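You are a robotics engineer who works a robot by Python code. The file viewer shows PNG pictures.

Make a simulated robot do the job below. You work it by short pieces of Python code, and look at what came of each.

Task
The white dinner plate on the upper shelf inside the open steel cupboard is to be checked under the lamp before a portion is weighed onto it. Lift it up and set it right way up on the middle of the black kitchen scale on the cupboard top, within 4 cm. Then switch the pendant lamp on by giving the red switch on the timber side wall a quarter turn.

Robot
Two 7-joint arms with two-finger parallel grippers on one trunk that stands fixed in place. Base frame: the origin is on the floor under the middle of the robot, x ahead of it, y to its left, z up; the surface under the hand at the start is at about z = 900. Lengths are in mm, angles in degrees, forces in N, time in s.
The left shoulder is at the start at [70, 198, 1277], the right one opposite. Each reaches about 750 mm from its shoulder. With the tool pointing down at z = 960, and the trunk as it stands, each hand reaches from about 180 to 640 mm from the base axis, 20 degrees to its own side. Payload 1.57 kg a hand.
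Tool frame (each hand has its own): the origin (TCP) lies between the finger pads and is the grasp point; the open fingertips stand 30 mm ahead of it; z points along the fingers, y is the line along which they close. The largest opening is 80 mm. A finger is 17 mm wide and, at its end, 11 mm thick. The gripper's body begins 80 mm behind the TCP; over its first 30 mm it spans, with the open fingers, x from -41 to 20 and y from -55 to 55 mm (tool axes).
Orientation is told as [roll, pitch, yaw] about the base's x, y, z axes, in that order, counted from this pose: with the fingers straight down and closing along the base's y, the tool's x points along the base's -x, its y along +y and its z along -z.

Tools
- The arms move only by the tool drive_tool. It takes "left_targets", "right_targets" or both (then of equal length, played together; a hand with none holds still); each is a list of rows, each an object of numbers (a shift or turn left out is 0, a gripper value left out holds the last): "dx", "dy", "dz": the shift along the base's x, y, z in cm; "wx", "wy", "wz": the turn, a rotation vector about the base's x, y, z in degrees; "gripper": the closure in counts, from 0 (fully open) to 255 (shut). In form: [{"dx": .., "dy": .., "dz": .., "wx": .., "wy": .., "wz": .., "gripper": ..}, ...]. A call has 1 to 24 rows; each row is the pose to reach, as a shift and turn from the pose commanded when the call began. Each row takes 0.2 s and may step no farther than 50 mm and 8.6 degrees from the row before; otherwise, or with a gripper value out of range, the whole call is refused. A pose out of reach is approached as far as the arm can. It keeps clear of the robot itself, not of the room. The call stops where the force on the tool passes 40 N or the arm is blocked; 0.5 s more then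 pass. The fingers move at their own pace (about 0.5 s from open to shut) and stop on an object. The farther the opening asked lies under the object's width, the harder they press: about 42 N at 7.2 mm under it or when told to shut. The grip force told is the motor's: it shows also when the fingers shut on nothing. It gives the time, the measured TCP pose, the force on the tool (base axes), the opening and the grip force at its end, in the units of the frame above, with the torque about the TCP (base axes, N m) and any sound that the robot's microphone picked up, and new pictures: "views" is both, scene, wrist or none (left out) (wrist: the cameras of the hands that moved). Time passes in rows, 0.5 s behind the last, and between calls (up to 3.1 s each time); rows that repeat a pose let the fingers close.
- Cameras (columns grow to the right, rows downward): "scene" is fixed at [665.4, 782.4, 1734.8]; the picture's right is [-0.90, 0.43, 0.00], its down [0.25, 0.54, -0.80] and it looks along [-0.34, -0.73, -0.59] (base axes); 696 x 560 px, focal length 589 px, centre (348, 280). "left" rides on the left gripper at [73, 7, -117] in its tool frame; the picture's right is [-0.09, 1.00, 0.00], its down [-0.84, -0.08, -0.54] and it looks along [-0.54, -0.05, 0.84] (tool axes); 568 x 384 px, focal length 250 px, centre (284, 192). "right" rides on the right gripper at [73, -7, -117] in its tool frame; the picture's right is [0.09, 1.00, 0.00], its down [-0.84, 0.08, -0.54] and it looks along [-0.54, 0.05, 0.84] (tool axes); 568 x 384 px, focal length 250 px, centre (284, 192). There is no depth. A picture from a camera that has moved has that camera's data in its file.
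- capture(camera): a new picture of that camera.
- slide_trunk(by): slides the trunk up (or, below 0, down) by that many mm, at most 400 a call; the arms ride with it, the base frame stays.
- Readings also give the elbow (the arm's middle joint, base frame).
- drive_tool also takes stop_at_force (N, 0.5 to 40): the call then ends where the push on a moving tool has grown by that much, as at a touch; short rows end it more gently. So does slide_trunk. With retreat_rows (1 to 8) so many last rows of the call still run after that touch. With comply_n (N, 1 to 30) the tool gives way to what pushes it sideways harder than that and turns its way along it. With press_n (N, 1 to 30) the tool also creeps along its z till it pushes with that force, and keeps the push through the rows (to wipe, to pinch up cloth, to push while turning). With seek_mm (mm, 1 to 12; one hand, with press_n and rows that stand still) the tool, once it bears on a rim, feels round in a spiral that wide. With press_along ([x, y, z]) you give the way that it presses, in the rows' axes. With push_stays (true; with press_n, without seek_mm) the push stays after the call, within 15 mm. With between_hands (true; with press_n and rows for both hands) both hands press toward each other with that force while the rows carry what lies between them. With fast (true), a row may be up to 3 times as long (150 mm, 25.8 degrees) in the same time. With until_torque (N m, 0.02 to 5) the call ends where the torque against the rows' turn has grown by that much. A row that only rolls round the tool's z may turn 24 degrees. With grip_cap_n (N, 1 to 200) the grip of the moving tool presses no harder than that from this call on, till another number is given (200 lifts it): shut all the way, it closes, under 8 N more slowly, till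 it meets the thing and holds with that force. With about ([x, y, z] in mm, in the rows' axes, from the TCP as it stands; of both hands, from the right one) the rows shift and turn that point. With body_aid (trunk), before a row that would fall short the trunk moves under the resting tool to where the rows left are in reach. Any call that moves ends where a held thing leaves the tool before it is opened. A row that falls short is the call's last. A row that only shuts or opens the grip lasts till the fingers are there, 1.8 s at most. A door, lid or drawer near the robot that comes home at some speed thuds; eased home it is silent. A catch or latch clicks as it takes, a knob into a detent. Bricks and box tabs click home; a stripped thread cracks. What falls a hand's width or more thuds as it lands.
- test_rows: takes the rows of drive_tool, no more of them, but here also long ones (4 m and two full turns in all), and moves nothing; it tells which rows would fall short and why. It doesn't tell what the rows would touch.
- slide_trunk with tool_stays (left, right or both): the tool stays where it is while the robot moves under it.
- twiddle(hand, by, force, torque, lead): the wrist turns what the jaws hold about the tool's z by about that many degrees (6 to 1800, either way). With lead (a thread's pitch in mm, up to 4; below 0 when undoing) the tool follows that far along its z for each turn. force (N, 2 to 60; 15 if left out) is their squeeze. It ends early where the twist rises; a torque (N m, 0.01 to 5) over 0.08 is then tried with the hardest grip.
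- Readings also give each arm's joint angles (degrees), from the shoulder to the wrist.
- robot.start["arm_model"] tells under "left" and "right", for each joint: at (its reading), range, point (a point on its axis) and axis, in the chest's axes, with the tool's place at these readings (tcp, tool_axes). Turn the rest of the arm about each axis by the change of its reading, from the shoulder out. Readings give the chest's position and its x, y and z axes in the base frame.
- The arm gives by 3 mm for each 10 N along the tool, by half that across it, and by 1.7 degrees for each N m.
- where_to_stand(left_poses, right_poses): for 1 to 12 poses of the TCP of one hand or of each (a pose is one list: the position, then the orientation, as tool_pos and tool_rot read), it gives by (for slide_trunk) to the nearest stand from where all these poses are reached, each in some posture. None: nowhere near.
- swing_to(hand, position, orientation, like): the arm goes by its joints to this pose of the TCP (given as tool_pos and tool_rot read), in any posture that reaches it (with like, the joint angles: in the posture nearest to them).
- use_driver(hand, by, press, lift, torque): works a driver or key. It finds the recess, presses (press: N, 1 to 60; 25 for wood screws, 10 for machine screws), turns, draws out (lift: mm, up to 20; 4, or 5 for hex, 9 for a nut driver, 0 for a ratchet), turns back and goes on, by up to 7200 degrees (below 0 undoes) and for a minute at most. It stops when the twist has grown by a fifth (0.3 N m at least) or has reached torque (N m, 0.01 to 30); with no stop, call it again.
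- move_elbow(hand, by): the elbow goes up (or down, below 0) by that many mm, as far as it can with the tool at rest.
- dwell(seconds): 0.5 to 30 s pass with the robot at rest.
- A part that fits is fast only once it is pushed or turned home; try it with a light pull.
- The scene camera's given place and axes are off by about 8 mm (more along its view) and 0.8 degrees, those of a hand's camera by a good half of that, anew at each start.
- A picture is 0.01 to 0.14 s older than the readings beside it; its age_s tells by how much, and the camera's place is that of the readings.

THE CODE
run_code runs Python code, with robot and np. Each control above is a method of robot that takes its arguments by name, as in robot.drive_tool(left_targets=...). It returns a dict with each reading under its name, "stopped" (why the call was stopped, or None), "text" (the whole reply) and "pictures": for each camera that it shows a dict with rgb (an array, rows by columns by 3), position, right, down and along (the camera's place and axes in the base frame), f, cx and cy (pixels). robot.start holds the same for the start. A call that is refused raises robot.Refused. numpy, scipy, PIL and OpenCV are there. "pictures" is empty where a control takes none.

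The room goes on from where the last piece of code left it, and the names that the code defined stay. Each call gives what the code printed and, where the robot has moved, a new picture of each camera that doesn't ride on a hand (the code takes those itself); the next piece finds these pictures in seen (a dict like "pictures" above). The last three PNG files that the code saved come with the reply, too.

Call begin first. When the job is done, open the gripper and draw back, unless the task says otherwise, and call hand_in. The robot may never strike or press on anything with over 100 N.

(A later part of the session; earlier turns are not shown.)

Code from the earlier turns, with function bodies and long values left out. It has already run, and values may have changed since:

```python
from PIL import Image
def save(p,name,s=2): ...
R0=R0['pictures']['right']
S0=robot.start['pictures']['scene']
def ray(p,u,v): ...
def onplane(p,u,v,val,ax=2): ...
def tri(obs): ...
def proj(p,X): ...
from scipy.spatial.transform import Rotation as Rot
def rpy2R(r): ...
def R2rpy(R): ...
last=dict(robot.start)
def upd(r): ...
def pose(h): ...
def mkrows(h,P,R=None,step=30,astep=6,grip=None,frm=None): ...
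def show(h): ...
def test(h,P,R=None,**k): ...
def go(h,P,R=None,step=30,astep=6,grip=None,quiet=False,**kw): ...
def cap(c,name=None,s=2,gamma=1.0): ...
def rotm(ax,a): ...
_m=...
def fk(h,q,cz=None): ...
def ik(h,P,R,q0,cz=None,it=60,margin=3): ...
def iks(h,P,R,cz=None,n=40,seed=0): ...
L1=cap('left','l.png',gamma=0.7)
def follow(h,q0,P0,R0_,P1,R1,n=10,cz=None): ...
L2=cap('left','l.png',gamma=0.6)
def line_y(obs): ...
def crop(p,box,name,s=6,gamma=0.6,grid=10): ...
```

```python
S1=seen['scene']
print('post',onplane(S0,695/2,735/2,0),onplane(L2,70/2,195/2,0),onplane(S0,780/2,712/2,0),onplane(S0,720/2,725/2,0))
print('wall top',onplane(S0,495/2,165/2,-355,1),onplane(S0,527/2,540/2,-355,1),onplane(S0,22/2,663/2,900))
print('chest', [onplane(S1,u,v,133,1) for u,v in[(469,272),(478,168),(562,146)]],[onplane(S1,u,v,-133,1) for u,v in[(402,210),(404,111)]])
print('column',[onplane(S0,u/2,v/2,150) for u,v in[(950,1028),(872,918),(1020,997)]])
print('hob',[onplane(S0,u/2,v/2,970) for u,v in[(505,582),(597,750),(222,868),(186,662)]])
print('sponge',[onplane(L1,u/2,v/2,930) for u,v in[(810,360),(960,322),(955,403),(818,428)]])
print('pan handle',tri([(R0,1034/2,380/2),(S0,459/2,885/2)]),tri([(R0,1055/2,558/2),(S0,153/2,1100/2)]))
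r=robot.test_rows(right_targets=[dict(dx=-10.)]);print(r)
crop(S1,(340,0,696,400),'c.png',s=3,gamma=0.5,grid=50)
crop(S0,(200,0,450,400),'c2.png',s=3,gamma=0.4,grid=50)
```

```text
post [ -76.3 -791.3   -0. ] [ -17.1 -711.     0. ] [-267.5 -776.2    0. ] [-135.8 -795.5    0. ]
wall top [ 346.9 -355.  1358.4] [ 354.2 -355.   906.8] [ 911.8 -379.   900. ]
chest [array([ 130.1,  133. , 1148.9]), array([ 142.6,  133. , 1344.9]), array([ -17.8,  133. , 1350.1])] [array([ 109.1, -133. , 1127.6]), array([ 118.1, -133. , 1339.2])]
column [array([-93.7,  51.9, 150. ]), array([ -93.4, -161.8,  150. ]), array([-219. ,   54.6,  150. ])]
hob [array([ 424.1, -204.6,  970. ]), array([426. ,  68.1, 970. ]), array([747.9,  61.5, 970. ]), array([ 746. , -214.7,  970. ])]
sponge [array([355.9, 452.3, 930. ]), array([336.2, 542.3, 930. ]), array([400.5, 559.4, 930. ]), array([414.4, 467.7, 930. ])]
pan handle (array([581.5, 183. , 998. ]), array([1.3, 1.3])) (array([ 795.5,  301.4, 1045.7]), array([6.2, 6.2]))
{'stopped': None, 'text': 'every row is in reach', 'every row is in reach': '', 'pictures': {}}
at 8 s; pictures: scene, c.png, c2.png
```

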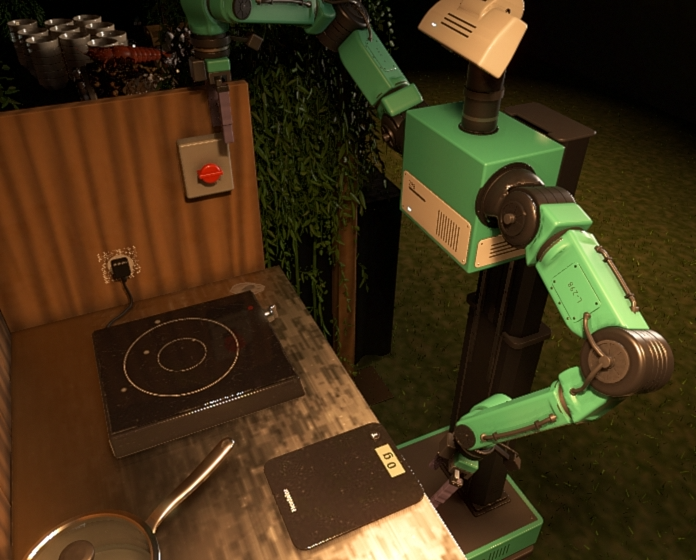

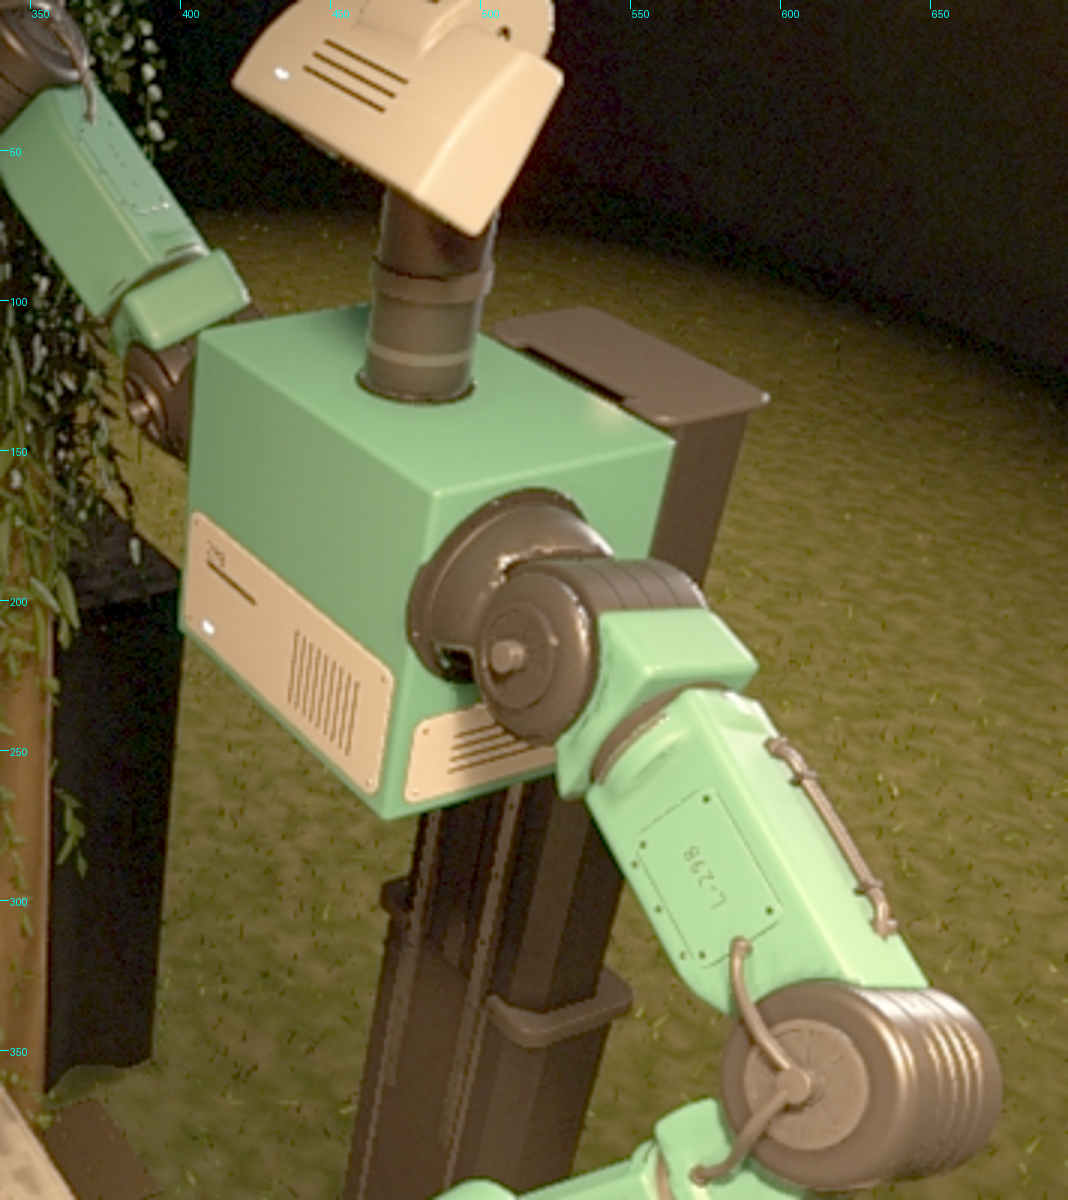

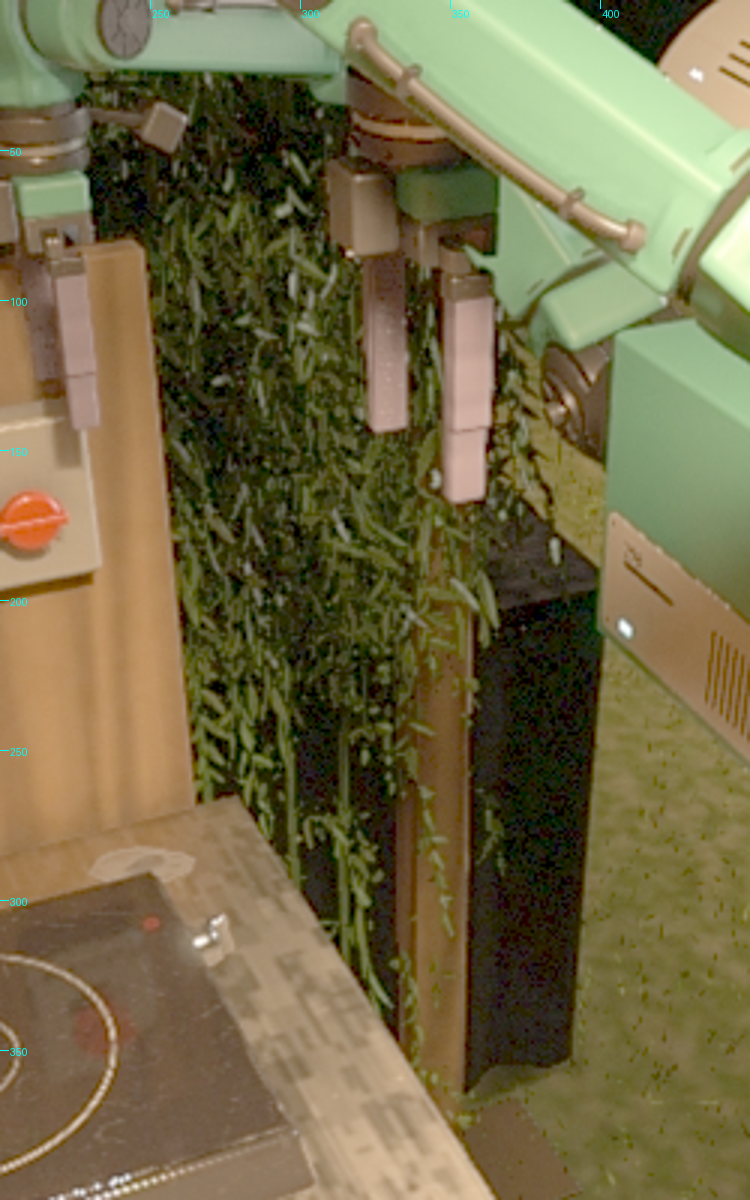

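```python
BOX={'top':(313,915,-355,1000,835,900),'cside':(335,915,-400,-325,0,900),'timber':(345,915,-400,-355,900,1365),
'swbox':(395,515,-355,-295,1140,1280),'door':(335,400,272,1000,100,900),'shelf':(404,890,-355,1000,510,537),'back':(886,930,-400,1000,0,1400),
'hob':(395,750,-215,70,900,975),'scale':(318,537,181,351,900,920),'base':(-350,218,-220,220,0,210),'col':(-260,-45,-110,110,0,1400),'plant':(-400,900,-900,-620,0,2000),'floorc':(345,900,-355,1000,0,185),'pan':(575,900,170,400,900,1060),'sponge':(335,415,450,560,900,932)}
def boxd(P,b):
    lo=np.array(b[0::2]);hi=np.array(b[1::2]);d=np.maximum(lo-P,P-hi)
    return np.where((d<0).all(-1),d.max(-1),np.linalg.norm(np.maximum(d,0),axis=-1))
def spheres(h,q,cz=None):
    p,R,pts,axs=fk(h,q,cz);S=[];N=[]
    for t in np.linspace(0.3,1,4):S.append((*(pts[1]+(pts[3]-pts[1])*t),55));N.append('upper')
    for s in(-30,30):S.append((*(pts[3]+axs[3]*s),50));N.append('elbow')
    e=pts[5]-axs[4]*(axs[4]@(pts[5]-pts[4]))*0
    fa=pts[4]+axs[4]*(axs[4]@(pts[5]-pts[4]))
    for t in np.linspace(0,1,5):S.append((*(pts[4]+(fa-pts[4])*t),42));N.append('fore')
    S.append((*pts[5],50));N.append('wrist')
    for z in(-170,-135):S.append((*(p+R@[0,0,z]),40));N.append('flange')
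    for y in(-30,30):S.append((*(p+R@[-10,y,-100]),30));N.append('body')
    S.append((*(p+R@[73,0,-122]),22));N.append('cam')
    return np.array(S),N
def clear(h,q,cz=None,skip=()):
    S,N=spheres(h,q,cz);best=(1e9,'','')
    c=last['chest position'][2] if cz is None else cz
    B=dict(BOX);B['chest']=(-45,130,-122,122,c-142,c+70)
    for k,b in B.items():
        if k in skip: continue
        d=boxd(S[:,:3],b)-S[:,3]
        if k=='chest': d[:2]=1e3
        i=d.argmin()
        if d[i]<best[0]:best=(round(float(d[i])),k,N[i])
    return best
def Rt(yaw,down,roll):
    # tool z: heading yaw, 'down' deg below level; roll 0: camera on top, +90: camera at the tool's right (-y for yaw 0)
    z=np.array([1.,0,0]);x=np.array([0,0,1.]);y=np.cross(z,x)
    return Rot.from_euler('z',yaw,degrees=True).as_matrix()@Rot.from_euler('y',down,degrees=True).as_matrix()@Rot.from_euler('x',roll,degrees=True).as_matrix()@np.array([x,y,z]).T
def lst(h,P,R,cz,n=8,N=40):
    o=iks(h,P,R,cz,n=N)
    for mg,q,pts in o[:n]: print('   ',round(mg),q.round(),pts[3].round(),pts[5].round(),clear(h,q,cz))
for nm,P,R,cz in [('pre',[260,-200,680],Rt(15,15,0),950),('look',[420,-200,680],Rt(0,15,0),850),('drag0',[630,-190,565],Rt(10,40,0),780),('drag1',[420,-50,565],Rt(20,40,0),850),
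 ('grasp+',[360,-80,552],Rt(20,15,90),950),('grasp-',[360,-80,552],Rt(20,15,-90),950),('out+',[115,-45,580],Rt(60,15,90),950),('out-',[115,-45,580],Rt(60,15,-90),950),('place+',[345,195,935],Rt(40,15,90),1277),('place-',[345,195,935],Rt(40,15,-90),1277)]:
    print(nm);lst('right',P,R,cz,6)
```

```text
pre
    12 [133.  83. 135. 132. -90. -74. -39.] [  89. -448.  943.] [  64. -253.  734.] (90, 'chest', 'cam')
    12 [-23.  95. -69. 132. -92. -71. -39.] [  77. -448.  943.] [  64. -253.  734.] (90, 'chest', 'cam')
    12 [ -1.  95. -90. 132. -93. -69. -39.] [  69. -448.  944.] [  64. -253.  734.] (90, 'chest', 'cam')
    12 [  20.   95. -110.  132.  -94.  -68.  -39.] [  62. -448.  944.] [  64. -252.  734.] (90, 'chest', 'cam')
    12 [  30.   96. -120.  132.  -95.  -67.  -38.] [  57. -448.  944.] [  64. -253.  734.] (90, 'chest', 'cam')
    4 [124.  82. 143. 132. -89. -75. -39.] [  96. -447.  943.] [  64. -253.  734.] (90, 'chest', 'cam')
look
drag0
    47 [  88.   52.  -98.   82. -117.   36.   36.] [ 244. -378.  772.] [ 472. -218.  700.] (-49, 'cside', 'fore')
    43 [  57.   51.  -71.  101.   32.  -49. -128.] [ 222. -376.  693.] [ 471. -218.  700.] (-11, 'cside', 'fore')
    31 [  42.   43.  -49.  100.   28.  -57. -141.] [ 215. -351.  646.] [ 472. -218.  700.] (-1, 'cside', 'fore')
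    30 [ 102.   49. -117.   82. -112.   29.   42.] [ 251. -369.  805.] [ 472. -218.  700.] (-49, 'cside', 'fore')
    26 [  37.   38.  -42.   99.   26.  -60. -146.] [ 212. -336.  627.] [ 472. -218.  700.] (7, 'cside', 'fore')
    21 [  34.   34.  -36.   99.   24.  -62. -151.] [ 210. -322.  614.] [ 471. -218.  700.] (15, 'cside', 'fore')
drag1
    12 [  -2.   32.  -50.  132.  -13.  -65. -137.] [  79. -314.  628.] [ 269. -105.  700.] (45, 'chest', 'fore')
    12 [  -1.   34.  -51.  132.  -13.  -65. -135.] [  83. -318.  631.] [ 269. -105.  700.] (47, 'chest', 'fore')
    12 [  23.   50.  -74.  132.  -10.  -65. -112.] [ 149. -370.  686.] [ 269. -105.  700.] (61, 'chest', 'fore')
    12 [  38.   53.  -88.  132.   -9.  -64. -103.] [ 176. -381.  716.] [ 269. -105.  700.] (67, 'chest', 'fore')
    11 [  83.   50. -132.  133.   -7.  -62.  -75.] [ 243. -374.  810.] [ 269. -105.  700.] (2, 'top', 'elbow')
    5 [  96.   42. -120.  130. -159.   60.   95.] [ 270. -348.  859.] [ 269. -105.  700.] (-20, 'top', 'fore')
grasp+
    44 [ -22.   39.  -41.   97. -111.  -30.   46.] [  13. -341.  752.] [ 169. -150.  606.] (108, 'col', 'upper')
    42 [  27.   50. -105.   97.  -76.  -61.   43.] [ 144. -372.  786.] [ 169. -150.  606.] (97, 'top', 'elbow')
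    40 [ -26.   36.  -34.   98. -119.  -25.   50.] [  -2. -330.  750.] [ 169. -150.  606.] (102, 'col', 'upper')
    40 [ -26.   35.  -33.   98. -120.  -24.   51.] [  -5. -328.  749.] [ 169. -149.  606.] (101, 'col', 'upper')
    35 [  33.   49. -112.   97.  -73.  -65.   45.] [ 159. -369.  791.] [ 169. -149.  606.] (81, 'top', 'elbow')
    35 [  33.   49. -112.   97.  -73.  -65.   45.] [ 159. -369.  791.] [ 169. -149.  606.] (81, 'top', 'elbow')
grasp-
    41 [ -25.   36.  -35.   98. -117.  -26. -131.] [   1. -333.  750.] [ 169. -149.  606.] (103, 'col', 'upper')
    41 [ -25.   36.  -35.   98. -117.  -26. -131.] [   1. -333.  750.] [ 169. -149.  606.] (103, 'col', 'upper')
    41 [ -25.   37.  -36.   97. -116.  -26. -131.] [   2. -333.  750.] [ 169. -149.  606.] (104, 'col', 'upper')
    40 [ -25.   37.  -36.   97. -116.  -27. -132.] [   3. -334.  750.] [ 169. -149.  606.] (104, 'col', 'upper')
    40 [ -24.   37.  -37.   97. -115.  -27. -132.] [   4. -335.  751.] [ 169. -149.  606.] (105, 'col', 'upper')
    40 [ -24.   37.  -37.   97. -115.  -27. -132.] [   5. -336.  751.] [ 169. -149.  606.] (105, 'col', 'upper')
out+
    30 [  -5.   69.  -88.  111. -134.  -42.   58.] [  60. -421.  836.] [  14. -221.  634.] (66, 'col', 'flange')
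    16 [ 154.  111.  117.  113. -146.  -37.   66.] [  30. -421.  842.] [  14. -221.  634.] (66, 'col', 'flange')
    16 [ -44.   67.  -61.  128.   43.   32. -141.] [  -5. -417.  855.] [  14. -221.  634.] (47, 'col', 'fore')
    15 [ -39.   68.  -66.  129.   47.   33. -143.] [   4. -420.  853.] [  14. -221.  634.] (48, 'col', 'fore')
    15 [ -51.   64.  -53.  127.   36.   30. -136.] [ -22. -412.  857.] [  14. -221.  634.] (44, 'col', 'fore')
    15 [ -32.   70.  -73.  129.   51.   35. -146.] [  16. -422.  852.] [  14. -221.  634.] (50, 'col', 'fore')
out-
    34 [  16.   67. -112.  110. -124.  -49. -128.] [  92. -416.  830.] [  14. -221.  634.] (16, 'col', 'cam')
    28 [  -7.   69.  -85.  111. -136.  -42. -121.] [  57. -421.  837.] [  14. -221.  634.] (16, 'col', 'cam')
    17 [ -28.   68.  -61.  113. -147.  -37. -113.] [  27. -420.  843.] [  14. -221.  634.] (16, 'col', 'cam')
    17 [ -28.   68.  -61.  113. -147.  -37. -113.] [  27. -420.  843.] [  14. -221.  634.] (16, 'col', 'cam')
    16 [125. 118. 131. 126.  31.  30.  48.] [ -32. -408.  858.] [  13. -221.  634.] (16, 'col', 'cam')
    15 [139. 112. 116. 129.  46.  33.  38.] [   1. -419.  854.] [  13. -221.  634.] (16, 'col', 'cam')
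place+
    33 [ 17.  10. -89.  83. -67. -42.   7.] [ 144. -215. 1038.] [190.  65. 989.] (33, 'top', 'body')
    33 [  31.   10. -104.   84.  -57.  -52.   15.] [ 194. -214. 1060.] [190.  65. 989.] (33, 'top', 'body')
    33 [  32.   10. -105.   84.  -56.  -52.   16.] [ 197. -214. 1062.] [190.  65. 989.] (33, 'top', 'body')
    28 [ -1.   5. -68.  82. -82. -27.  -0.] [  75. -196. 1026.] [190.  65. 989.] (33, 'top', 'body')
    25 [ -8.   2. -59.  82. -90. -20.  -1.] [  46. -181. 1028.] [190.  65. 989.] (25, 'chest', 'upper')
    22 [ -5.   6. -56. 103. 142.  26. 129.] [  65. -201. 1026.] [190.  65. 989.] (33, 'top', 'body')
place-
    23 [ 32.  12. -91. 103. 141.  53. -12.] [ 200. -221. 1064.] [190.  65. 989.] (22, 'top', 'body')
    19 [ -8.   4. -52. 102. 145.  22. -57.] [  52. -194. 1027.] [190.  65. 989.] (22, 'top', 'body')
    16 [-10.   3. -50. 102. 148.  20. -63.] [  42. -188. 1028.] [190.  65. 989.] (22, 'top', 'body')
    15 [ -21.   -8.  -38.   87. -141.   -0. -148.] [  -0. -147. 1041.] [190.  65. 989.] (-19, 'col', 'elbow')
    8 [ -20.   -7.  -42.   84. -124.   -4. -164.] [   3. -148. 1040.] [190.  65. 989.] (-16, 'col', 'elbow')
    6 [  29.   10. -102.   84.  -58.  -50. -166.] [ 187. -215. 1056.] [190.  65. 989.] (22, 'top', 'body')
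at 8 s; pictures: none, as the robot has not moved
```

```python
for nm,P,R,cz in [('pre',[290,130,680],Rt(-35,20,0),950),('look',[470,-40,660],Rt(-38,25,0),850),('drag0',[645,-180,565],Rt(-38,40,0),760),('drag1',[425,90,565],Rt(-38,40,0),850),
 ('grasp+',[360,105,552],Rt(-20,15,90),950),('grasp-',[360,105,552],Rt(-20,15,-90),950),('out+',[115,195,580],Rt(-60,15,90),950),('out-',[115,195,580],Rt(-60,15,-90),950),('place+',[325,300,935],Rt(-20,15,90),1340),('place-',[325,300,935],Rt(-20,15,-90),1340)]:
    print(nm);lst('left',P,R,cz,7)
print('park')
for P,R in [([220,-330,1000],Rt(40,65,180)),([200,-330,980],rpy2R([0,0,0])),([200,-330,980],rpy2R([0,-20,30]))]:
    print(P,R2rpy(R));lst('right',P,R,1277,6); test('right',P,R)
```

```text
-107.  125. -142.   29.   46.] [184. 422. 827.] [298. 189. 700.] (-10, 'door', 'fore')
    19 [  87.   67. -111.  125. -143.   28.   49.] [188. 420. 833.] [298. 189. 700.] (-8, 'door', 'fore')
    19 [  88.   67. -113.  125. -144.   28.   50.] [189. 420. 835.] [298. 189. 700.] (-8, 'door', 'fore')
    19 [ -16.   -3.    9.  125. -144.   73.  -46.] [ 26. 192. 603.] [298. 189. 700.] (7, 'door', 'fore')
    19 [  91.   66. -116.  125. -145.   28.   52.] [192. 419. 840.] [298. 189. 700.] (-6, 'door', 'fore')
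    14 [ -16.   -9.   11.  126. -147.   76.  -51.] [ 26. 167. 605.] [298. 189. 700.] (10, 'door', 'fore')
grasp+
    42 [ -24.   42.  -37.   98. -115.  -29. -128.] [ 10. 355. 762.] [169. 174. 606.] (109, 'door', 'body')
    42 [ -24.   42.  -36.   98. -115.  -28. -128.] [  9. 355. 762.] [169. 174. 606.] (109, 'door', 'body')
    42 [ -24.   42.  -36.   98. -115.  -28. -128.] [  8. 355. 762.] [169. 174. 606.] (109, 'door', 'body')
    41 [ -25.   42.  -36.   98. -116.  -28. -127.] [  8. 354. 762.] [169. 174. 606.] (109, 'door', 'body')
    41 [ -25.   41.  -35.   98. -116.  -27. -127.] [  6. 353. 761.] [169. 174. 606.] (109, 'door', 'body')
    41 [ -25.   41.  -35.   98. -117.  -27. -127.] [  5. 352. 761.] [169. 174. 606.] (109, 'door', 'body')
    38 [  -5.   52.  -64.   97.  -95.  -43. -134.] [ 66. 381. 776.] [169. 174. 606.] (109, 'door', 'body')
grasp-
    41 [ -25.   42.  -36.   98. -116.  -28.   53.] [  8. 354. 762.] [169. 175. 606.] (62, 'door', 'cam')
    40 [ -26.   41.  -34.   98. -118.  -27.   54.] [  3. 351. 761.] [169. 175. 606.] (62, 'door', 'cam')
    39 [  29.   54. -108.   97.  -77.  -61.   47.] [144. 386. 799.] [169. 175. 606.] (62, 'door', 'cam')
    39 [ -27.   40.  -32.   99. -119.  -26.   55.] [  0. 349. 760.] [169. 175. 606.] (62, 'door', 'cam')
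    36 [  32.   53. -111.   97.  -76.  -63.   48.] [151. 385. 801.] [169. 175. 606.] (62, 'door', 'cam')
    35 [  33.   53. -112.   97.  -76.  -63.   48.] [153. 384. 802.] [169. 175. 606.] (62, 'door', 'cam')
    23 [-43.   2. -16. 106. -19.  11. -82.] [-82. 202. 749.] [169. 174. 606.] (13, 'col', 'elbow')
out+
    28 [139.  92. 113. 116.  37.  61.  58.] [ 55. 448. 916.] [ 13. 371. 634.] (133, 'col', 'cam')
    28 [-17.  88. -91. 116.  38.  62.  57.] [ 58. 448. 916.] [ 13. 371. 634.] (133, 'col', 'cam')
    28 [  -5.   88. -103.  116.   38.   62.   57.] [ 60. 448. 916.] [ 13. 371. 634.] (133, 'col', 'cam')
    23 [  15.   88. -124.  116.   39.   62.   57.] [ 63. 448. 915.] [ 13. 371. 634.] (133, 'col', 'cam')
    16 [ -19.   87.  -72.  102. -148.  -62.  -99.] [ 64. 447. 909.] [ 14. 371. 634.] (133, 'col', 'cam')
    11 [-55.  87. -52. 116.  36.  61.  59.] [ 51. 448. 917.] [ 13. 371. 634.] (133, 'col', 'cam')
    10 [-56.  -9.  40.  96. -82. 100. 135.] [-125.  176.  793.] [ 13. 371. 634.] (-6, 'col', 'elbow')
out-
    28 [ -22.   88.  -86.  116.   38.   61. -122.] [ 57. 448. 916.] [ 14. 371. 634.] (143, 'col', 'upper')
    28 [ -14.   88.  -94.  116.   38.   62. -123.] [ 59. 448. 916.] [ 14. 371. 634.] (143, 'col', 'upper')
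    17 [ 153.   92.   99.  116.   38.   61. -122.] [ 57. 448. 916.] [ 14. 371. 634.] (143, 'col', 'upper')
    17 [ -12.   87.  -79.  102. -147.  -63.   81.] [ 66. 447. 908.] [ 14. 371. 634.] (144, 'col', 'upper')
    14 [ -46.   86.  -43.  102. -150.  -62.   83.] [ 57. 447. 910.] [ 14. 371. 634.] (143, 'col', 'upper')
    14 [ 137.   94.  133.  102. -150.  -62.   83.] [ 58. 448. 910.] [ 14. 371. 634.] (143, 'col', 'upper')
    11 [-53. -12.  44.  96. -85. 103. -45.] [-118.  166.  786.] [ 14. 371. 634.] (-15, 'col', 'elbow')
place+
    53 [  -1.   78.  -73.   87. -111.  -57.  -93.] [  76.  438. 1262.] [134. 369. 989.] (58, 'scale', 'body')
    50 [ -11.   77.  -62.   87. -114.  -55.  -92.] [  68.  438. 1260.] [134. 369. 989.] (58, 'scale', 'body')
    33 [ 13.  81. -93. 111.  85.  59.  60.] [  83.  442. 1273.] [134. 369. 989.] (58, 'scale', 'body')
    32 [  32.   80. -115.  111.   88.   62.   60.] [  96.  441. 1276.] [134. 369. 989.] (58, 'scale', 'body')
    25 [  40.   76. -122.   86. -100.  -65.  -96.] [ 111.  437. 1267.] [134. 369. 989.] (58, 'scale', 'body')
    25 [-41.  74. -33. 111.  74.  48.  62.] [  31.  435. 1260.] [134. 369. 989.] (58, 'scale', 'body')
    22 [  42.   76. -125.   86.  -99.  -66.  -96.] [ 114.  436. 1268.] [134. 369. 989.] (58, 'scale', 'body')
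place-
    56 [  12.   78.  -88.   87. -108.  -59.   86.] [  86.  438. 1264.] [134. 370. 989.] (65, 'top', 'body')
    38 [  29.   77. -109.   86. -103.  -63.   85.] [ 100.  438. 1266.] [134. 370. 989.] (65, 'top', 'body')
    34 [  32.   77. -113.   86. -103.  -63.   85.] [ 103.  437. 1266.] [134. 370. 989.] (65, 'top', 'body')
    33 [   2.   81.  -82.  111.   84.   58. -120.] [  76.  441. 1272.] [134. 369. 989.] (65, 'top', 'body')
    28 [  37.   80. -119.  111.   88.   63. -120.] [ 100.  441. 1276.] [134. 369. 989.] (65, 'top', 'body')
    20 [-46.  15.  12.  92. -35.  39. -46.] [ -83.  271. 1153.] [134. 369. 989.] (65, 'top', 'body')
    15 [-51.  25.  22. 107. 138. -32. 157.] [ -86.  316. 1180.] [134. 369. 990.] (65, 'top', 'body')
park
[220, -330, 1000] [ -0. -25.  40.]
    8 [  62.  139. -106.  133.  -67.   37.  111.] [ -86. -381. 1351.] [ 152. -387. 1190.] (101, 'timber', 'body')
    6 [ -60.   20.   61.  132. -100.   85.  117.] [-120. -305. 1152.] [ 152. -387. 1190.] (78, 'col', 'upper')
    5 [  78.  -17.  101.  133.  -62. -110. -156.] [ 310. -149. 1223.] [ 152. -387. 1190.] (60, 'timber', 'fore')
    3 [  83.  144. -113.  132.  -80.   52.  118.] [-117. -366. 1288.] [ 152. -387. 1190.] (95, 'col', 'upper')
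    3 [  84.  144. -113.  132.  -81.   53.  118.] [-117. -366. 1287.] [ 152. -387. 1190.] (95, 'col', 'upper')
    3 [ 26. 140. -95. 141. -17.  15.  67.] [ -10. -380. 1431.] [ 152. -387. 1190.] (101, 'timber', 'body')
right hand would fall short: row 8, 9, 10, 11, 12, 13 (row 8: joint 2, 4 at its end (1 is at the shoulder); short by 27.0 mm and 3.0 degrees; another posture of the arm reaches the last pose; with body_aid the robot looks for a place from which the rows are in reach)
[200, -330, 980] [0. 0. 0.]
    6 [  69.  124.  -97.  136. -100.   65. -166.] [ -42. -419. 1316.] [ 200. -330. 1190.] (90, 'timber', 'fore')
    3 [ 118.  -20.  132.  136.  -88.  -49. -107.] [ 291. -132. 1376.] [ 200. -330. 1190.] (49, 'timber', 'fore')
    3 [ 118.  -20.  132.  136.  -88.  -50. -107.] [ 291. -131. 1375.] [ 200. -330. 1190.] (48, 'timber', 'fore')
    3 [167.  32. 125. 140. -46.   9. 165.] [ 129. -349. 1469.] [ 200. -330. 1190.] (97, 'timber', 'wrist')
    3 [167.  32. 125. 140. -46.   9. 165.] [ 129. -349. 1469.] [ 200. -330. 1190.] (97, 'timber', 'wrist')
    3 [   1.  137.  -55.  136.  -75.   25. -169.] [  80. -384. 1445.] [ 200. -330. 1190.] (92, 'timber', 'fore')
right hand would fall short: row 9, 10, 11, 12, 13, 14 (row 9: joint 2, 4 at its end (1 is at the shoulder); short by 26.0 mm and 0.0 degrees; another posture of the arm reaches the last pose; with body_aid the robot looks for a place from which the rows are in reach)
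[200, -330, 980] [  0. -20.  30.]
    7 [ -59.   11.   60.  136. -111.   86.  124.] [-129. -268. 1140.] [ 138. -366. 1177.] (66, 'col', 'upper')
    7 [  40.  137. -100.  137.  -65.   19.  120.] [ -42. -386. 1401.] [ 138. -366. 1177.] (110, 'col', 'upper')
    6 [  67.  141. -110.  136.  -84.   38.  132.] [-100. -373. 1338.] [ 138. -366. 1177.] (99, 'col', 'upper')
    4 [  73.  143. -113.  136.  -87.   43.  133.] [-111. -367. 1320.] [ 138. -366. 1177.] (96, 'col', 'upper')
    4 [  74.  143. -113.  136.  -88.   43.  133.] [-112. -367. 1318.] [ 138. -366. 1177.] (95, 'col', 'upper')
    3 [  78.  -20.  106.  138.  -58. -103. -149.] [ 306. -137. 1220.] [ 138. -366. 1177.] (69, 'chest', 'upper')
right hand would fall short: row 8, 9, 10, 11, 12, 13, 14 (row 8: joint 2, 4 at its end (1 is at the shoulder); short by 29.0 mm and 3.0 degrees; another posture of the arm reaches the last pose; with body_aid the robot looks for a place from which the rows are in reach)
at 8 s; pictures: scene
```

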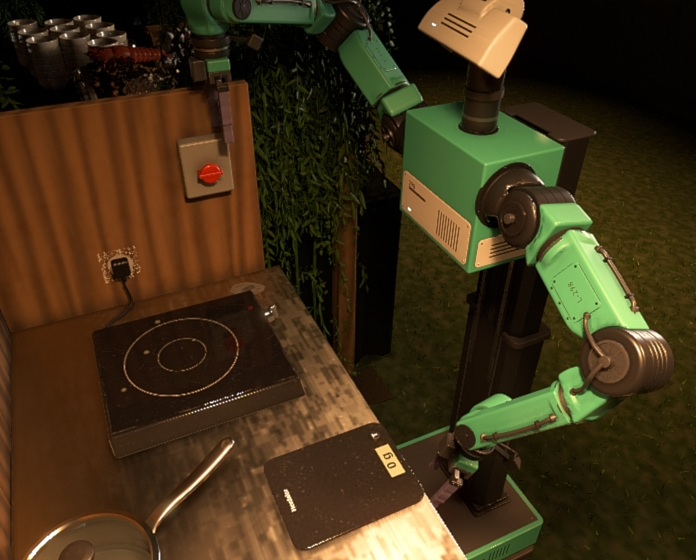

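```python
for nm,P,R,cz in [('pre',[290,100,680],Rt(-35,20,0),950),('look',[470,-60,660],Rt(-35,25,0),850),('drag0',[645,-185,565],Rt(-35,40,0),760),('drag1',[425,10,565],Rt(-30,40,0),850)]:
    print(nm);lst('left',P,R,cz,5)
def jpath(h,q0,q1,cz=None,n=25):
    best=(1e9,);dev=0;p0=fk(h,q0,cz)[0];p1=fk(h,q1,cz)[0];tm=1e9
    for t in np.linspace(0,1,n):
        q=np.array(q0)+(np.array(q1)-q0)*t;c=clear(h,q,cz);best=min(best,c+(round(t,2),))
        p,R,_,_=fk(h,q,cz);u=(p1-p0)/np.linalg.norm(p1-p0);s=np.clip((p-p0)@u,0,np.linalg.norm(p1-p0));dev=max(dev,np.linalg.norm(p-p0-u*s))
        tm=min(tm,min(boxd(p+R@[0,y,30],b) for b in BOX.values() for y in(-50,50)))
    return best,round(dev),round(tm)
for P in ([300,-200,1330],[260,-330,1250],[300,-250,1200],[230,-420,1200],[240,-400,1100]):
    print(P);test('right',P)
```

```text
pre
    8 [ -1.  87. -73. 136. -86. -40. -52.] [ 76. 447. 909.] [128. 213. 752.] (57, 'chest', 'wrist')
    8 [ 12.  87. -87. 136. -86. -41. -52.] [ 79. 448. 910.] [128. 213. 752.] (57, 'chest', 'wrist')
    8 [ 17.  87. -91. 136. -86. -41. -52.] [ 80. 448. 910.] [128. 213. 752.] (57, 'chest', 'wrist')
    8 [  57.   86. -133.  136.  -85.  -43.  -52.] [ 91. 447. 913.] [128. 213. 752.] (57, 'chest', 'wrist')
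    3 [-63.  71.  -7. 136. -96. -24. -52.] [  5. 434. 887.] [128. 213. 752.] (57, 'chest', 'wrist')
look
    21 [  74.   39. -108.  123.   -6.  -52.  -89.] [270. 335. 785.] [314.  49. 749.] (-12, 'top', 'elbow')
    21 [ 64.  39. -98. 123.  -6. -53. -99.] [257. 335. 753.] [314.  49. 749.] (12, 'door', 'elbow')
    21 [  25.   26.  -63.  123.   -6.  -57. -135.] [182. 287. 643.] [314.  49. 749.] (35, 'top', 'cam')
    21 [  29.   28.  -66.  123.   -5.  -57. -131.] [191. 296. 653.] [314.  49. 749.] (35, 'top', 'cam')
    21 [  49.   37.  -84.  123.   -5.  -55. -111.] [234. 327. 710.] [314.  49. 749.] (33, 'door', 'elbow')
drag0
    8 [  74.  -15.  -83.   43.   45.  -42. -144.] [296. 108. 701.] [513. -93. 700.] (55, 'shelf', 'body')
    8 [  74.  -15.  -83.   43.   45.  -42. -145.] [295. 108. 701.] [513. -93. 700.] (55, 'shelf', 'body')
    5 [  69.  -18.  -71.   41.   36.  -45. -151.] [287.  97. 688.] [513. -93. 700.] (51, 'chest', 'upper')
    3 [  67.  -20.  -64.   39.   31.  -46. -154.] [282.  91. 684.] [513. -93. 700.] (48, 'chest', 'upper')
    3 [  67.  -20.  -64.   39.   31.  -46. -154.] [282.  91. 684.] [513. -93. 700.] (48, 'chest', 'upper')
drag1
    15 [   3.   29.  -52.  129.   -6.  -63. -146.] [ 99. 301. 622.] [286.  90. 700.] (51, 'chest', 'fore')
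    15 [  14.   38.  -62.  129.   -4.  -62. -134.] [132. 333. 647.] [286.  90. 700.] (62, 'shelf', 'body')
    15 [  68.   48. -115.  129.   -4.  -55.  -92.] [236. 369. 770.] [286.  90. 700.] (22, 'top', 'elbow')
    15 [  30.   45.  -77.  129.   -4.  -60. -119.] [171. 358. 684.] [286.  90. 700.] (62, 'shelf', 'body')
    15 [  40.   48.  -87.  129.   -4.  -58. -112.] [191. 366. 707.] [286.  90. 700.] (62, 'shelf', 'body')
[300, -200, 1330]
every row is in reach
[260, -330, 1250]
every row is in reach
[300, -250, 1200]
every row is in reach
[230, -420, 1200]
every row is in reach
[240, -400, 1100]
every row is in reach
at 8 s; pictures: scene
```

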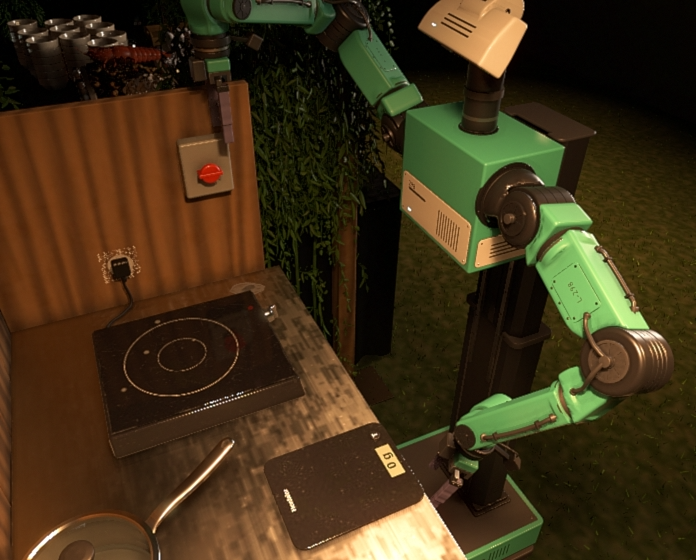

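```python
go('right',[330,-290,1330],rpy2R([0,0,0]))
R1=cap('right','r.png',gamma=0.7)
go('right',[240,-330,1200],rpy2R([0,0,0]))
q0=np.array(last['right_joint angles'])
for P,R in [([260,-240,1000],Rt(15,15,0)),([260,-260,980],Rt(20,35,180)),([260,-280,1000],Rt(25,15,90)),([260,-280,1000],Rt(10,15,-90))]:
    print(P,R2rpy(R)); test('right',P,R)
    o=iks('right',P,R,1277,n=50)
    o=[(np.abs(q-q0).max(),mg,q,pts) for mg,q,pts in o if mg>5]
    o.sort(key=lambda x:x[0])
    for d,mg,q,pts in o[:4]: print('  ',round(d),round(mg),q.round(),pts[3].round(),jpath('right',q0,q))
```

```text
right pos [330.3, -289.8, 1329.9] rot [0.0, -0.2, 0.0] F [-1.2, 0.1, -0.6] M [-0.01, -0.05, 0.01] open 80.0 gf 0.0 
  q [4.6, 122.1, 36.9, 111.6, 138.2, -109.4, 40.3] elb [80.8, -400.1, 1425.3] chest [-1.5, -0.2, 1275.6] stopped None
right pos [242.5, -332.9, 1201.4] rot [0.4, 0.4, 0.0] F [0.1, 0.4, 0.2] M [0.02, -0.02, -0.04] open 80.0 gf 0.1 
  q [43.6, 146.3, -19.3, 143.7, 142.5, -79.9, 16.6] elb [-52.1, -344.1, 1439.9] chest [1.2, -0.3, 1276.4] stopped None
[260, -240, 1000] [   0.   75. -165.]
Traceback (most recent call last):
  File "code16", line 7, in <module>
    print(P,R2rpy(R)); test('right',P,R)
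                       ~~~~^^^^^^^^^^^^^
  File "code4", line 28, in test
    r=robot.test_rows(**{h+'_targets':rows}); print(r['text']); return r
Refused: the rows must be a list of 1 to 24 entries
at 12 s; pictures: scene, r.png
```

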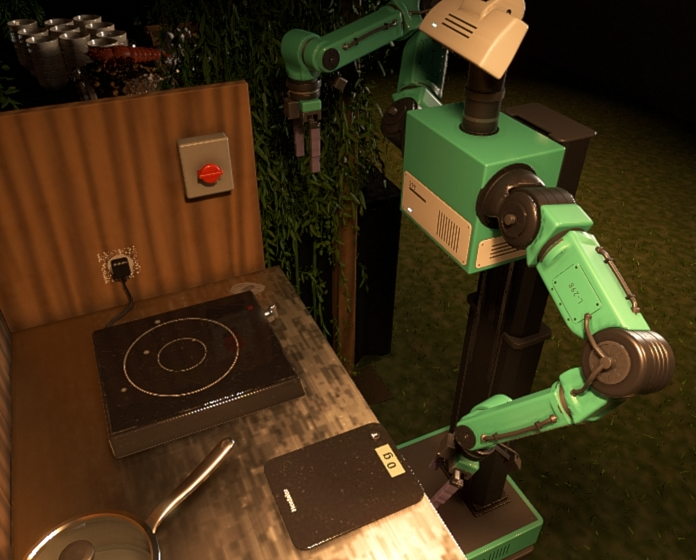

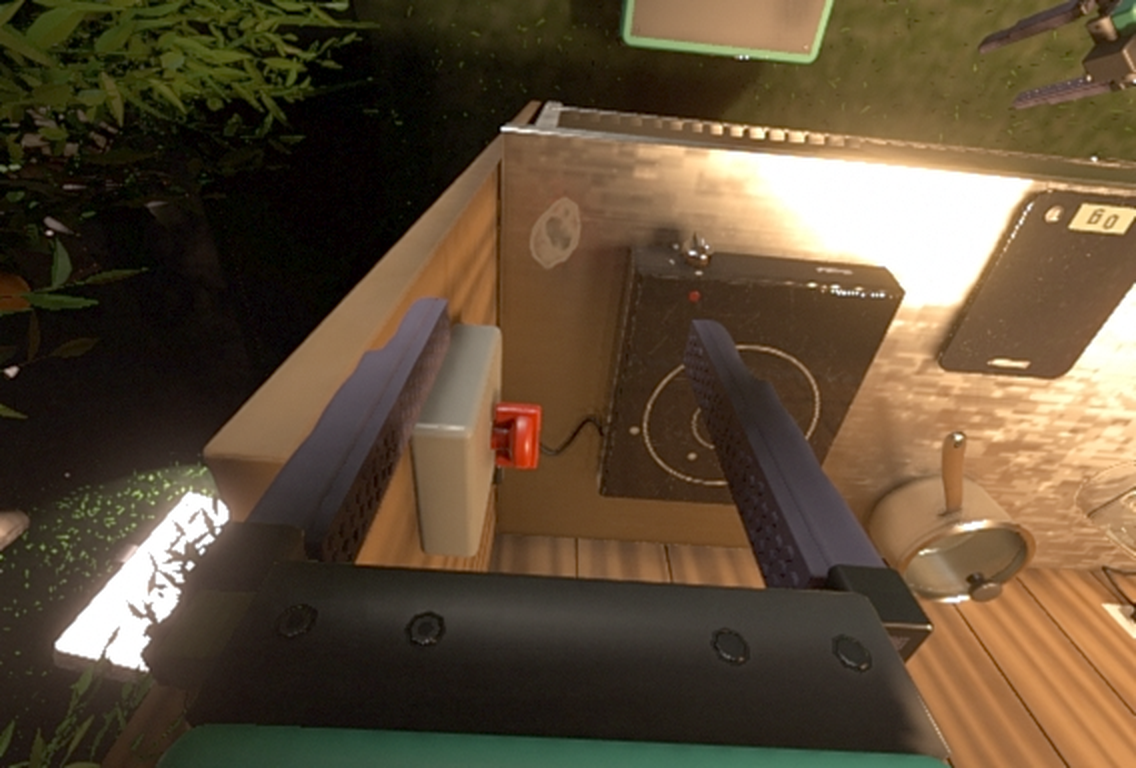

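```python
def test(h,P,R=None,**k):
    rows=mkrows(h,P,R,**{'step':45,'astep':8,**k})
    r=robot.test_rows(**{h+'_targets':rows}); print('  T:',r['text'][:330]); return r
q0=np.array(last['right_joint angles'])
for P,R in [([260,-240,1000],Rt(15,15,0)),([260,-260,980],Rt(20,35,180)),([260,-280,1000],Rt(25,15,90)),([260,-280,1000],Rt(10,15,-90))]:
    print(P,R2rpy(R))
    o=iks('right',P,R,1277,n=60)
    o=[(np.abs(q-q0).sum(),mg,q,pts) for mg,q,pts in o if mg>4]
    o.sort(key=lambda x:x[0])
    for d,mg,q,pts in o[:5]: print('  ',round(d),round(mg),q.round(),pts[3].round(),jpath('right',q0,q))
```

```text
[260, -240, 1000] [   0.   75. -165.]
Traceback (most recent call last):
  File "code17", line 11, in <module>
    for d,mg,q,pts in o[:5]: print('  ',round(d),round(mg),q.round(),pts[3].round(),jpath('right',q0,q))
                                                                                    ~~~~~^^^^^^^^^^^^^^
  File "code15", line 10, in jpath
    return best,round(dev),round(tm)
                           ~~~~~^^^^
TypeError: type numpy.ndarray doesn't define __round__ method
at 12 s; pictures: none, as the robot has not moved
```

```python
def jpath(h,q0,q1,cz=None,n=25):
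    best=(1e9,);dev=0;p0=fk(h,q0,cz)[0];p1=fk(h,q1,cz)[0];tm=1e9
    for t in np.linspace(0,1,n):
        q=np.array(q0)+(np.array(q1)-q0)*t;c=clear(h,q,cz);best=min(best,c+(round(float(t),2),))
        p,R,_,_=fk(h,q,cz);u=(p1-p0)/np.linalg.norm(p1-p0);s=np.clip((p-p0)@u,0,np.linalg.norm(p1-p0));dev=max(dev,np.linalg.norm(p-p0-u*s))
        tm=min(tm,min(float(boxd(p+R@[0,y,30],b)) for b in BOX.values() for y in(-50,50)))
    return best,round(float(dev)),round(tm)
for P,R in [([260,-240,1000],Rt(15,15,0)),([260,-260,980],Rt(20,35,180)),([260,-280,1000],Rt(25,15,90)),([260,-280,1000],Rt(10,15,-90))]:
    print(P,R2rpy(R))
    o=iks('right',P,R,1277,n=60)
    o=[(np.abs(q-q0).sum(),mg,q,pts) for mg,q,pts in o if mg>4]
    o.sort(key=lambda x:x[0])
    for d,mg,q,pts in o[:5]: print('  ',round(d),round(mg),q.round(),pts[3].round(),jpath('right',q0,q))
```

```text
[260, -240, 1000] [   0.   75. -165.]
   453 4 [-62. 109. -35. 127. -86. -85. -28.] [ 138. -439. 1290.] ((-49, 'timber', 'body', 0.58), 238, -13)
   454 4 [-62. 109. -36. 127. -86. -84. -28.] [ 137. -439. 1290.] ((-49, 'timber', 'body', 0.58), 238, -13)
   463 17 [-31. 102. -61. 127. -93. -75. -28.] [  93. -447. 1294.] ((-47, 'timber', 'body', 0.67), 243, -17)
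   465 17 [-21. 101. -70. 127. -94. -73. -28.] [  85. -448. 1294.] ((-45, 'timber', 'body', 0.67), 245, -11)
   469 17 [ -5. 100. -85. 127. -96. -70. -28.] [  72. -448. 1295.] ((-34, 'timber', 'body', 0.67), 249, -22)
[260, -260, 980] [ -0. -55.  20.]
   515 8 [-55. 134. -45. 134. -75. -75. 164.] [ 211. -390. 1355.] ((-51, 'timber', 'body', 0.62), 230, -18)
   547 11 [-21. 119. -66. 133. -86. -53. 159.] [ 113. -429. 1365.] ((-48, 'timber', 'body', 0.62), 236, -21)
   561 11 [  5. 115. -86. 133. -93. -43. 159.] [  63. -435. 1360.] ((-37, 'timber', 'body', 0.67), 238, -16)
   568 10 [ 21. 116. -98. 134. -97. -36. 160.] [  34. -434. 1355.] ((-30, 'timber', 'body', 0.67), 241, -14)
   571 10 [  27.  116. -102.  134.  -99.  -34.  161.] [  24. -433. 1352.] ((-27, 'timber', 'body', 0.67), 242, -14)
[260, -280, 1000] [-75.   0. 115.]
   480 6 [-60. 121. -42. 118. -91. -89.  77.] [ 177. -421. 1317.] ((-49, 'timber', 'body', 0.71), 262, -14)
   495 25 [ -16.  109.  -71.  119. -106.  -70.   80.] [  93. -442. 1330.] ((-24, 'timber', 'body', 0.75), 273, -16)
   504 25 [   4.  108.  -87.  119. -111.  -65.   82.] [  66. -443. 1331.] ((-12, 'timber', 'body', 0.75), 278, -21)
   507 25 [  10.  109.  -92.  119. -113.  -63.   83.] [  58. -443. 1330.] ((-8, 'timber', 'body', 0.75), 280, -22)
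   509 25 [  16.  109.  -97.  119. -114.  -62.   84.] [  50. -443. 1330.] ((-5, 'timber', 'body', 0.75), 281, -22)
[260, -280, 1000] [ 75.   0. -80.]
   541 19 [ -29.  105.  -66.  125.  -90.  -80. -113.] [  97. -446. 1307.] ((-38, 'timber', 'cam', 0.67), 251, -9)
   541 19 [ -41.  107.  -56.  125.  -88.  -83. -112.] [ 112. -444. 1305.] ((-37, 'timber', 'cam', 0.67), 248, -16)
   542 5 [ -61.  113.  -40.  125.  -82.  -91. -112.] [ 151. -434. 1299.] ((-40, 'timber', 'flange', 0.5), 241, -20)
   542 8 [ -58.  112.  -43.  125.  -83.  -89. -112.] [ 142. -437. 1301.] ((-40, 'timber', 'cam', 0.62), 243, -21)
   542 9 [ -57.  111.  -43.  125.  -84.  -89. -112.] [ 141. -437. 1301.] ((-41, 'timber', 'cam', 0.62), 243, -21)
at 12 s; pictures: none, as the robot has not moved
```

```python
import time
def minclear(h,q,cz=None):
    c=clear(h,q,cz)[0];p,R,_,_=fk(h,q,cz)
    c_=last['chest position'][2] if cz is None else cz
    B=list(BOX.values())+[(-45,130,-122,122,c_-142,c_+70)]
    T=np.array([p+R@[0,y,z] for y in(-45,45) for z in (30,-40)])
    return min(c,min(float(boxd(T,b).min()) for b in B)-10)
def seg(h,a,b,cz=None,thr=-1e9):
    n=int(np.abs(np.array(b)-a).max()/8)+2;m=1e9
    for t in np.linspace(0,1,n):
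        m=min(m,minclear(h,a+(b-a)*t,cz))
        if m<thr:break
    return m
t0=time.time()
G,ok=ik('right',np.array([260,-250,1000.]),Rt(20,15,0),[-5,100,-85,127,-96,-70,-28],1277);print(G,ok,minclear('right',G))
rs=np.random.RandomState(1);best=(-1e9,)
rng=_m['right']['rng']
while time.time()-t0<25:
    base=(q0+G)/2 if len(best)==1 or rs.rand()<0.3 else best[1]
    v=np.clip(base+rs.randn(7)*rs.choice([10,25,40]),rng[:,0]+8,rng[:,1]-8)
    if minclear('right',v)<best[0]:continue
    m=seg('right',q0,v,thr=best[0])
    if m<=best[0]:continue
    m=min(m,seg('right',v,G,thr=best[0]))
    if m>best[0]:best=(m,v)
print(best)
V=best[1]
for a,b in((q0,V),(V,G)):
    for t in np.linspace(0,1,6):
        q=a+(b-a)*t;p,R,pts,_=fk('right',q);print(q.round(),p.round(),R[:,2].round(1),pts[3].round(),round(minclear('right',q)))
```

```text
[  -4.4  104.   -83.2  124.8 -101.3  -67.5  -20.5] True 74.09034575359254
(49, array([   6.7,  139. , -139. ,  136. ,   24.2,   14.5,   56.6]))
[ 44. 146. -19. 144. 142. -80.  17.] [ 240. -331. 1202.] [-0.  0. -1.] [ -53. -344. 1442.] 64
[ 36. 145. -43. 142. 119. -61.  25.] [ 252. -418. 1125.] [ 0.  -0.1 -1. ] [ -30. -357. 1445.] 50
[ 29. 143. -67. 141.  95. -42.  33.] [ 205. -485. 1045.] [ 0.  -0.2 -1. ] [ -12. -367. 1445.] 79
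[ 21. 142. -91. 139.  72. -23.  41.] [ 112. -505.  981.] [-0.  -0.2 -1. ] [   2. -373. 1444.] 60
[  14.  140. -115.  138.   48.   -4.   49.] [  -9. -463.  952.] [-0.1 -0.  -1. ] [  14. -376. 1446.] 99
[   7.  139. -139.  136.   24.   15.   57.] [-128. -358.  981.] [-0.2  0.3 -0.9] [  27. -375. 1450.] 118
[   7.  139. -139.  136.   24.   15.   57.] [-128. -358.  981.] [-0.2  0.3 -0.9] [  27. -375. 1450.] 118
[   4.  132. -128.  134.   -1.   -2.   41.] [-112. -387.  950.] [-0.4  0.1 -0.9] [  40. -398. 1426.] 126
[   2.  125. -117.  132.  -26.  -18.   26.] [ -39. -419.  913.] [-0.2 -0.2 -1. ] [  51. -416. 1400.] 128
[   0.  118. -106.  129.  -51.  -35.   10.] [  81. -408.  893.] [ 0.2 -0.2 -1. ] [  61. -431. 1371.] 134
[ -2. 111. -94. 127. -76. -51.  -5.] [ 199. -341.  920.] [ 0.7 -0.  -0.7] [  69. -441. 1341.] 73
[  -4.  104.  -83.  125. -101.  -67.  -21.] [ 260. -250.  999.] [ 0.9  0.3 -0.3] [  74. -447. 1311.] 74
at 12 s; pictures: none, as the robot has not moved
```

```python
BOX['plant']=(-400,900,-900,-560,0,2000)
def plan2(h,q0,G,cz=None,T=30,nv=2,seed=0):
    rs=np.random.RandomState(seed);rng=_m[h]['rng'];t0=time.time()
    Vs=[q0+(G-q0)*(i+1)/(nv+1) for i in range(nv)]
    def score(Vs):
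        W=[q0]+Vs+[G];return [seg(h,W[i],W[i+1],cz) for i in range(nv+1)]
    sc=score(Vs);f=lambda sc,Vs:min(sc)+0.2*np.mean(sc)-0.02*sum(np.linalg.norm(b-a) for a,b in zip([q0]+Vs,Vs+[G]))
    cur=f(sc,Vs)
    while time.time()-t0<T:
        N=[v.copy() for v in Vs]
        for i in range(nv):
            if rs.rand()<0.7:N[i]=np.clip(N[i]+rs.randn(7)*rs.choice([5,12,30]),rng[:,0]+8,rng[:,1]-8)
        if min(minclear(h,v,cz) for v in N)<min(sc)-5:continue
        s=score(N);c=f(s,N)
        if c>cur:cur,sc,Vs=c,s,N
    return Vs,sc
Vs,sc=plan2('right',q0,G,T=40);print(Vs,sc)
W=[q0]+Vs+[G]
for a,b in zip(W,W[1:]):
    for t in np.linspace(0,1,4):
        q=a+(b-a)*t;p,R,pts,_=fk('right',q);print(q.round(),p.round(),R[:,2].round(1),pts[3].round(),round(minclear('right',q)),clear('right',q))
```

```text
[array([  45.7,  139. , -109.1,  136. ,  155.6,  -35.4,   71.2]), array([ -31.1,  111. , -129.2,  136. ,   12.6,  -57.7,    3.8])] [58, 65, 58]
[ 44. 146. -19. 144. 142. -80.  17.] [ 240. -331. 1202.] [-0.  0. -1.] [ -53. -344. 1442.] 64 (64, 'timber', 'body')
[ 44. 144. -49. 141. 147. -65.  35.] [ 229. -329. 1120.] [ 0.1  0.4 -0.9] [ -51. -362. 1425.] 65 (65, 'timber', 'body')
[ 45. 141. -79. 139. 151. -50.  53.] [ 194. -326. 1038.] [ 0.2  0.6 -0.8] [ -54. -375. 1407.] 61 (61, 'plant', 'wrist')
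[  46.  139. -109.  136.  156.  -35.   71.] [ 115. -310.  959.] [ 0.4  0.5 -0.8] [ -61. -381. 1390.] 85 (85, 'plant', 'wrist')
[  46.  139. -109.  136.  156.  -35.   71.] [ 115. -310.  959.] [ 0.4  0.5 -0.8] [ -61. -381. 1390.] 85 (85, 'plant', 'wrist')
[  20.  130. -116.  136.  108.  -43.   49.] [-131. -332.  965.] [-0.5  0.5 -0.7] [   9. -406. 1405.] 75 (75, 'plant', 'wrist')
[  -5.  120. -123.  136.   60.  -50.   26.] [-279. -401. 1075.] [-1.   0.  -0.2] [  64. -425. 1384.] 77 (77, 'plant', 'elbow')
[ -31.  111. -129.  136.   13.  -58.    4.] [-323. -433. 1162.] [-0.9 -0.4 -0.1] [  89. -439. 1346.] 65 (65, 'plant', 'elbow')
[ -31.  111. -129.  136.   13.  -58.    4.] [-323. -433. 1162.] [-0.9 -0.4 -0.1] [  89. -439. 1346.] 65 (65, 'plant', 'elbow')
[ -22.  109. -114.  132.  -25.  -61.   -4.] [-126. -449.  942.] [-0.3 -0.6 -0.8] [  79. -442. 1333.] 63 (63, 'plant', 'upper')
[-13. 106. -99. 129. -63. -64. -12.] [ 123. -367.  903.] [ 0.5 -0.2 -0.8] [  74. -445. 1321.] 60 (60, 'plant', 'upper')
[  -4.  104.  -83.  125. -101.  -67.  -21.] [ 260. -250.  999.] [ 0.9  0.3 -0.3] [  74. -447. 1311.] 58 (58, 'plant', 'upper')
at 12 s; pictures: none, as the robot has not moved
```

```python
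W=[q0,np.array([44,139,-100,136,150,-40,65.]),np.array([20,122,-100,132,110,-2,50.]),np.array([10,114,-95,130,10,-2,20.]),np.array([5,108,-90,128,-90,-5,0.]),G]
mm=1e9
for a,b in zip(W,W[1:]):
    mm=min(mm,seg('right',a,b))
    for t in np.linspace(0,1,3)[1:]:
        q=a+(b-a)*t;p,R,pts,_=fk('right',q);print(q.round(),p.round(),R[:,2].round(1),pts[3].round(),round(minclear('right',q)),clear('right',q))
print(mm)
def swq(h,q):
    p,R,_,_=fk(h,q)
    r=upd(robot.swing_to(hand=h,position=p.tolist(),orientation=R2rpy(R).tolist(),like=[float(x) for x in q]));show(h);return r
```

```text
[ 44. 143. -60. 140. 146. -60.  41.] [ 219. -336. 1088.] [ 0.1  0.5 -0.9] [ -49. -368. 1420.] 74 (74, 'plant', 'wrist')
[  44.  139. -100.  136.  150.  -40.   65.] [ 131. -327.  973.] [ 0.3  0.6 -0.8] [ -54. -382. 1396.] 66 (66, 'plant', 'wrist')
[  32.  130. -100.  134.  130.  -21.   58.] [ 104. -386.  918.] [ 0.2  0.3 -0.9] [ -11. -405. 1394.] 57 (57, 'plant', 'wrist')
[  20.  122. -100.  132.  110.   -2.   50.] [ 102. -411.  882.] [ 0.2  0.2 -1. ] [  26. -424. 1378.] 59 (59, 'plant', 'wrist')
[ 15. 118. -98. 131.  60.  -2.  35.] [ 138. -399.  875.] [ 0.1  0.2 -1. ] [  41. -431. 1366.] 67 (67, 'plant', 'wrist')
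[ 10. 114. -95. 130.  10.  -2.  20.] [ 158. -346.  872.] [ 0.1  0.2 -1. ] [  53. -437. 1352.] 68 (68, 'plant', 'upper')
[  8. 111. -92. 129. -40.  -4.  10.] [ 156. -290.  876.] [ 0.1  0.3 -1. ] [  59. -441. 1340.] 64 (64, 'plant', 'upper')
[  5. 108. -90. 128. -90.  -5.   0.] [ 122. -247.  877.] [ 0.2  0.3 -0.9] [  64. -444. 1328.] 61 (61, 'plant', 'upper')
[  0. 106. -87. 126. -96. -36. -10.] [ 210. -247.  916.] [ 0.6  0.3 -0.7] [  70. -445. 1320.] 60 (60, 'plant', 'upper')
[  -4.  104.  -83.  125. -101.  -67.  -21.] [ 260. -250.  999.] [ 0.9  0.3 -0.3] [  74. -447. 1311.] 58 (58, 'plant', 'upper')
36.989287524238755
at 12 s; pictures: none, as the robot has not moved
```

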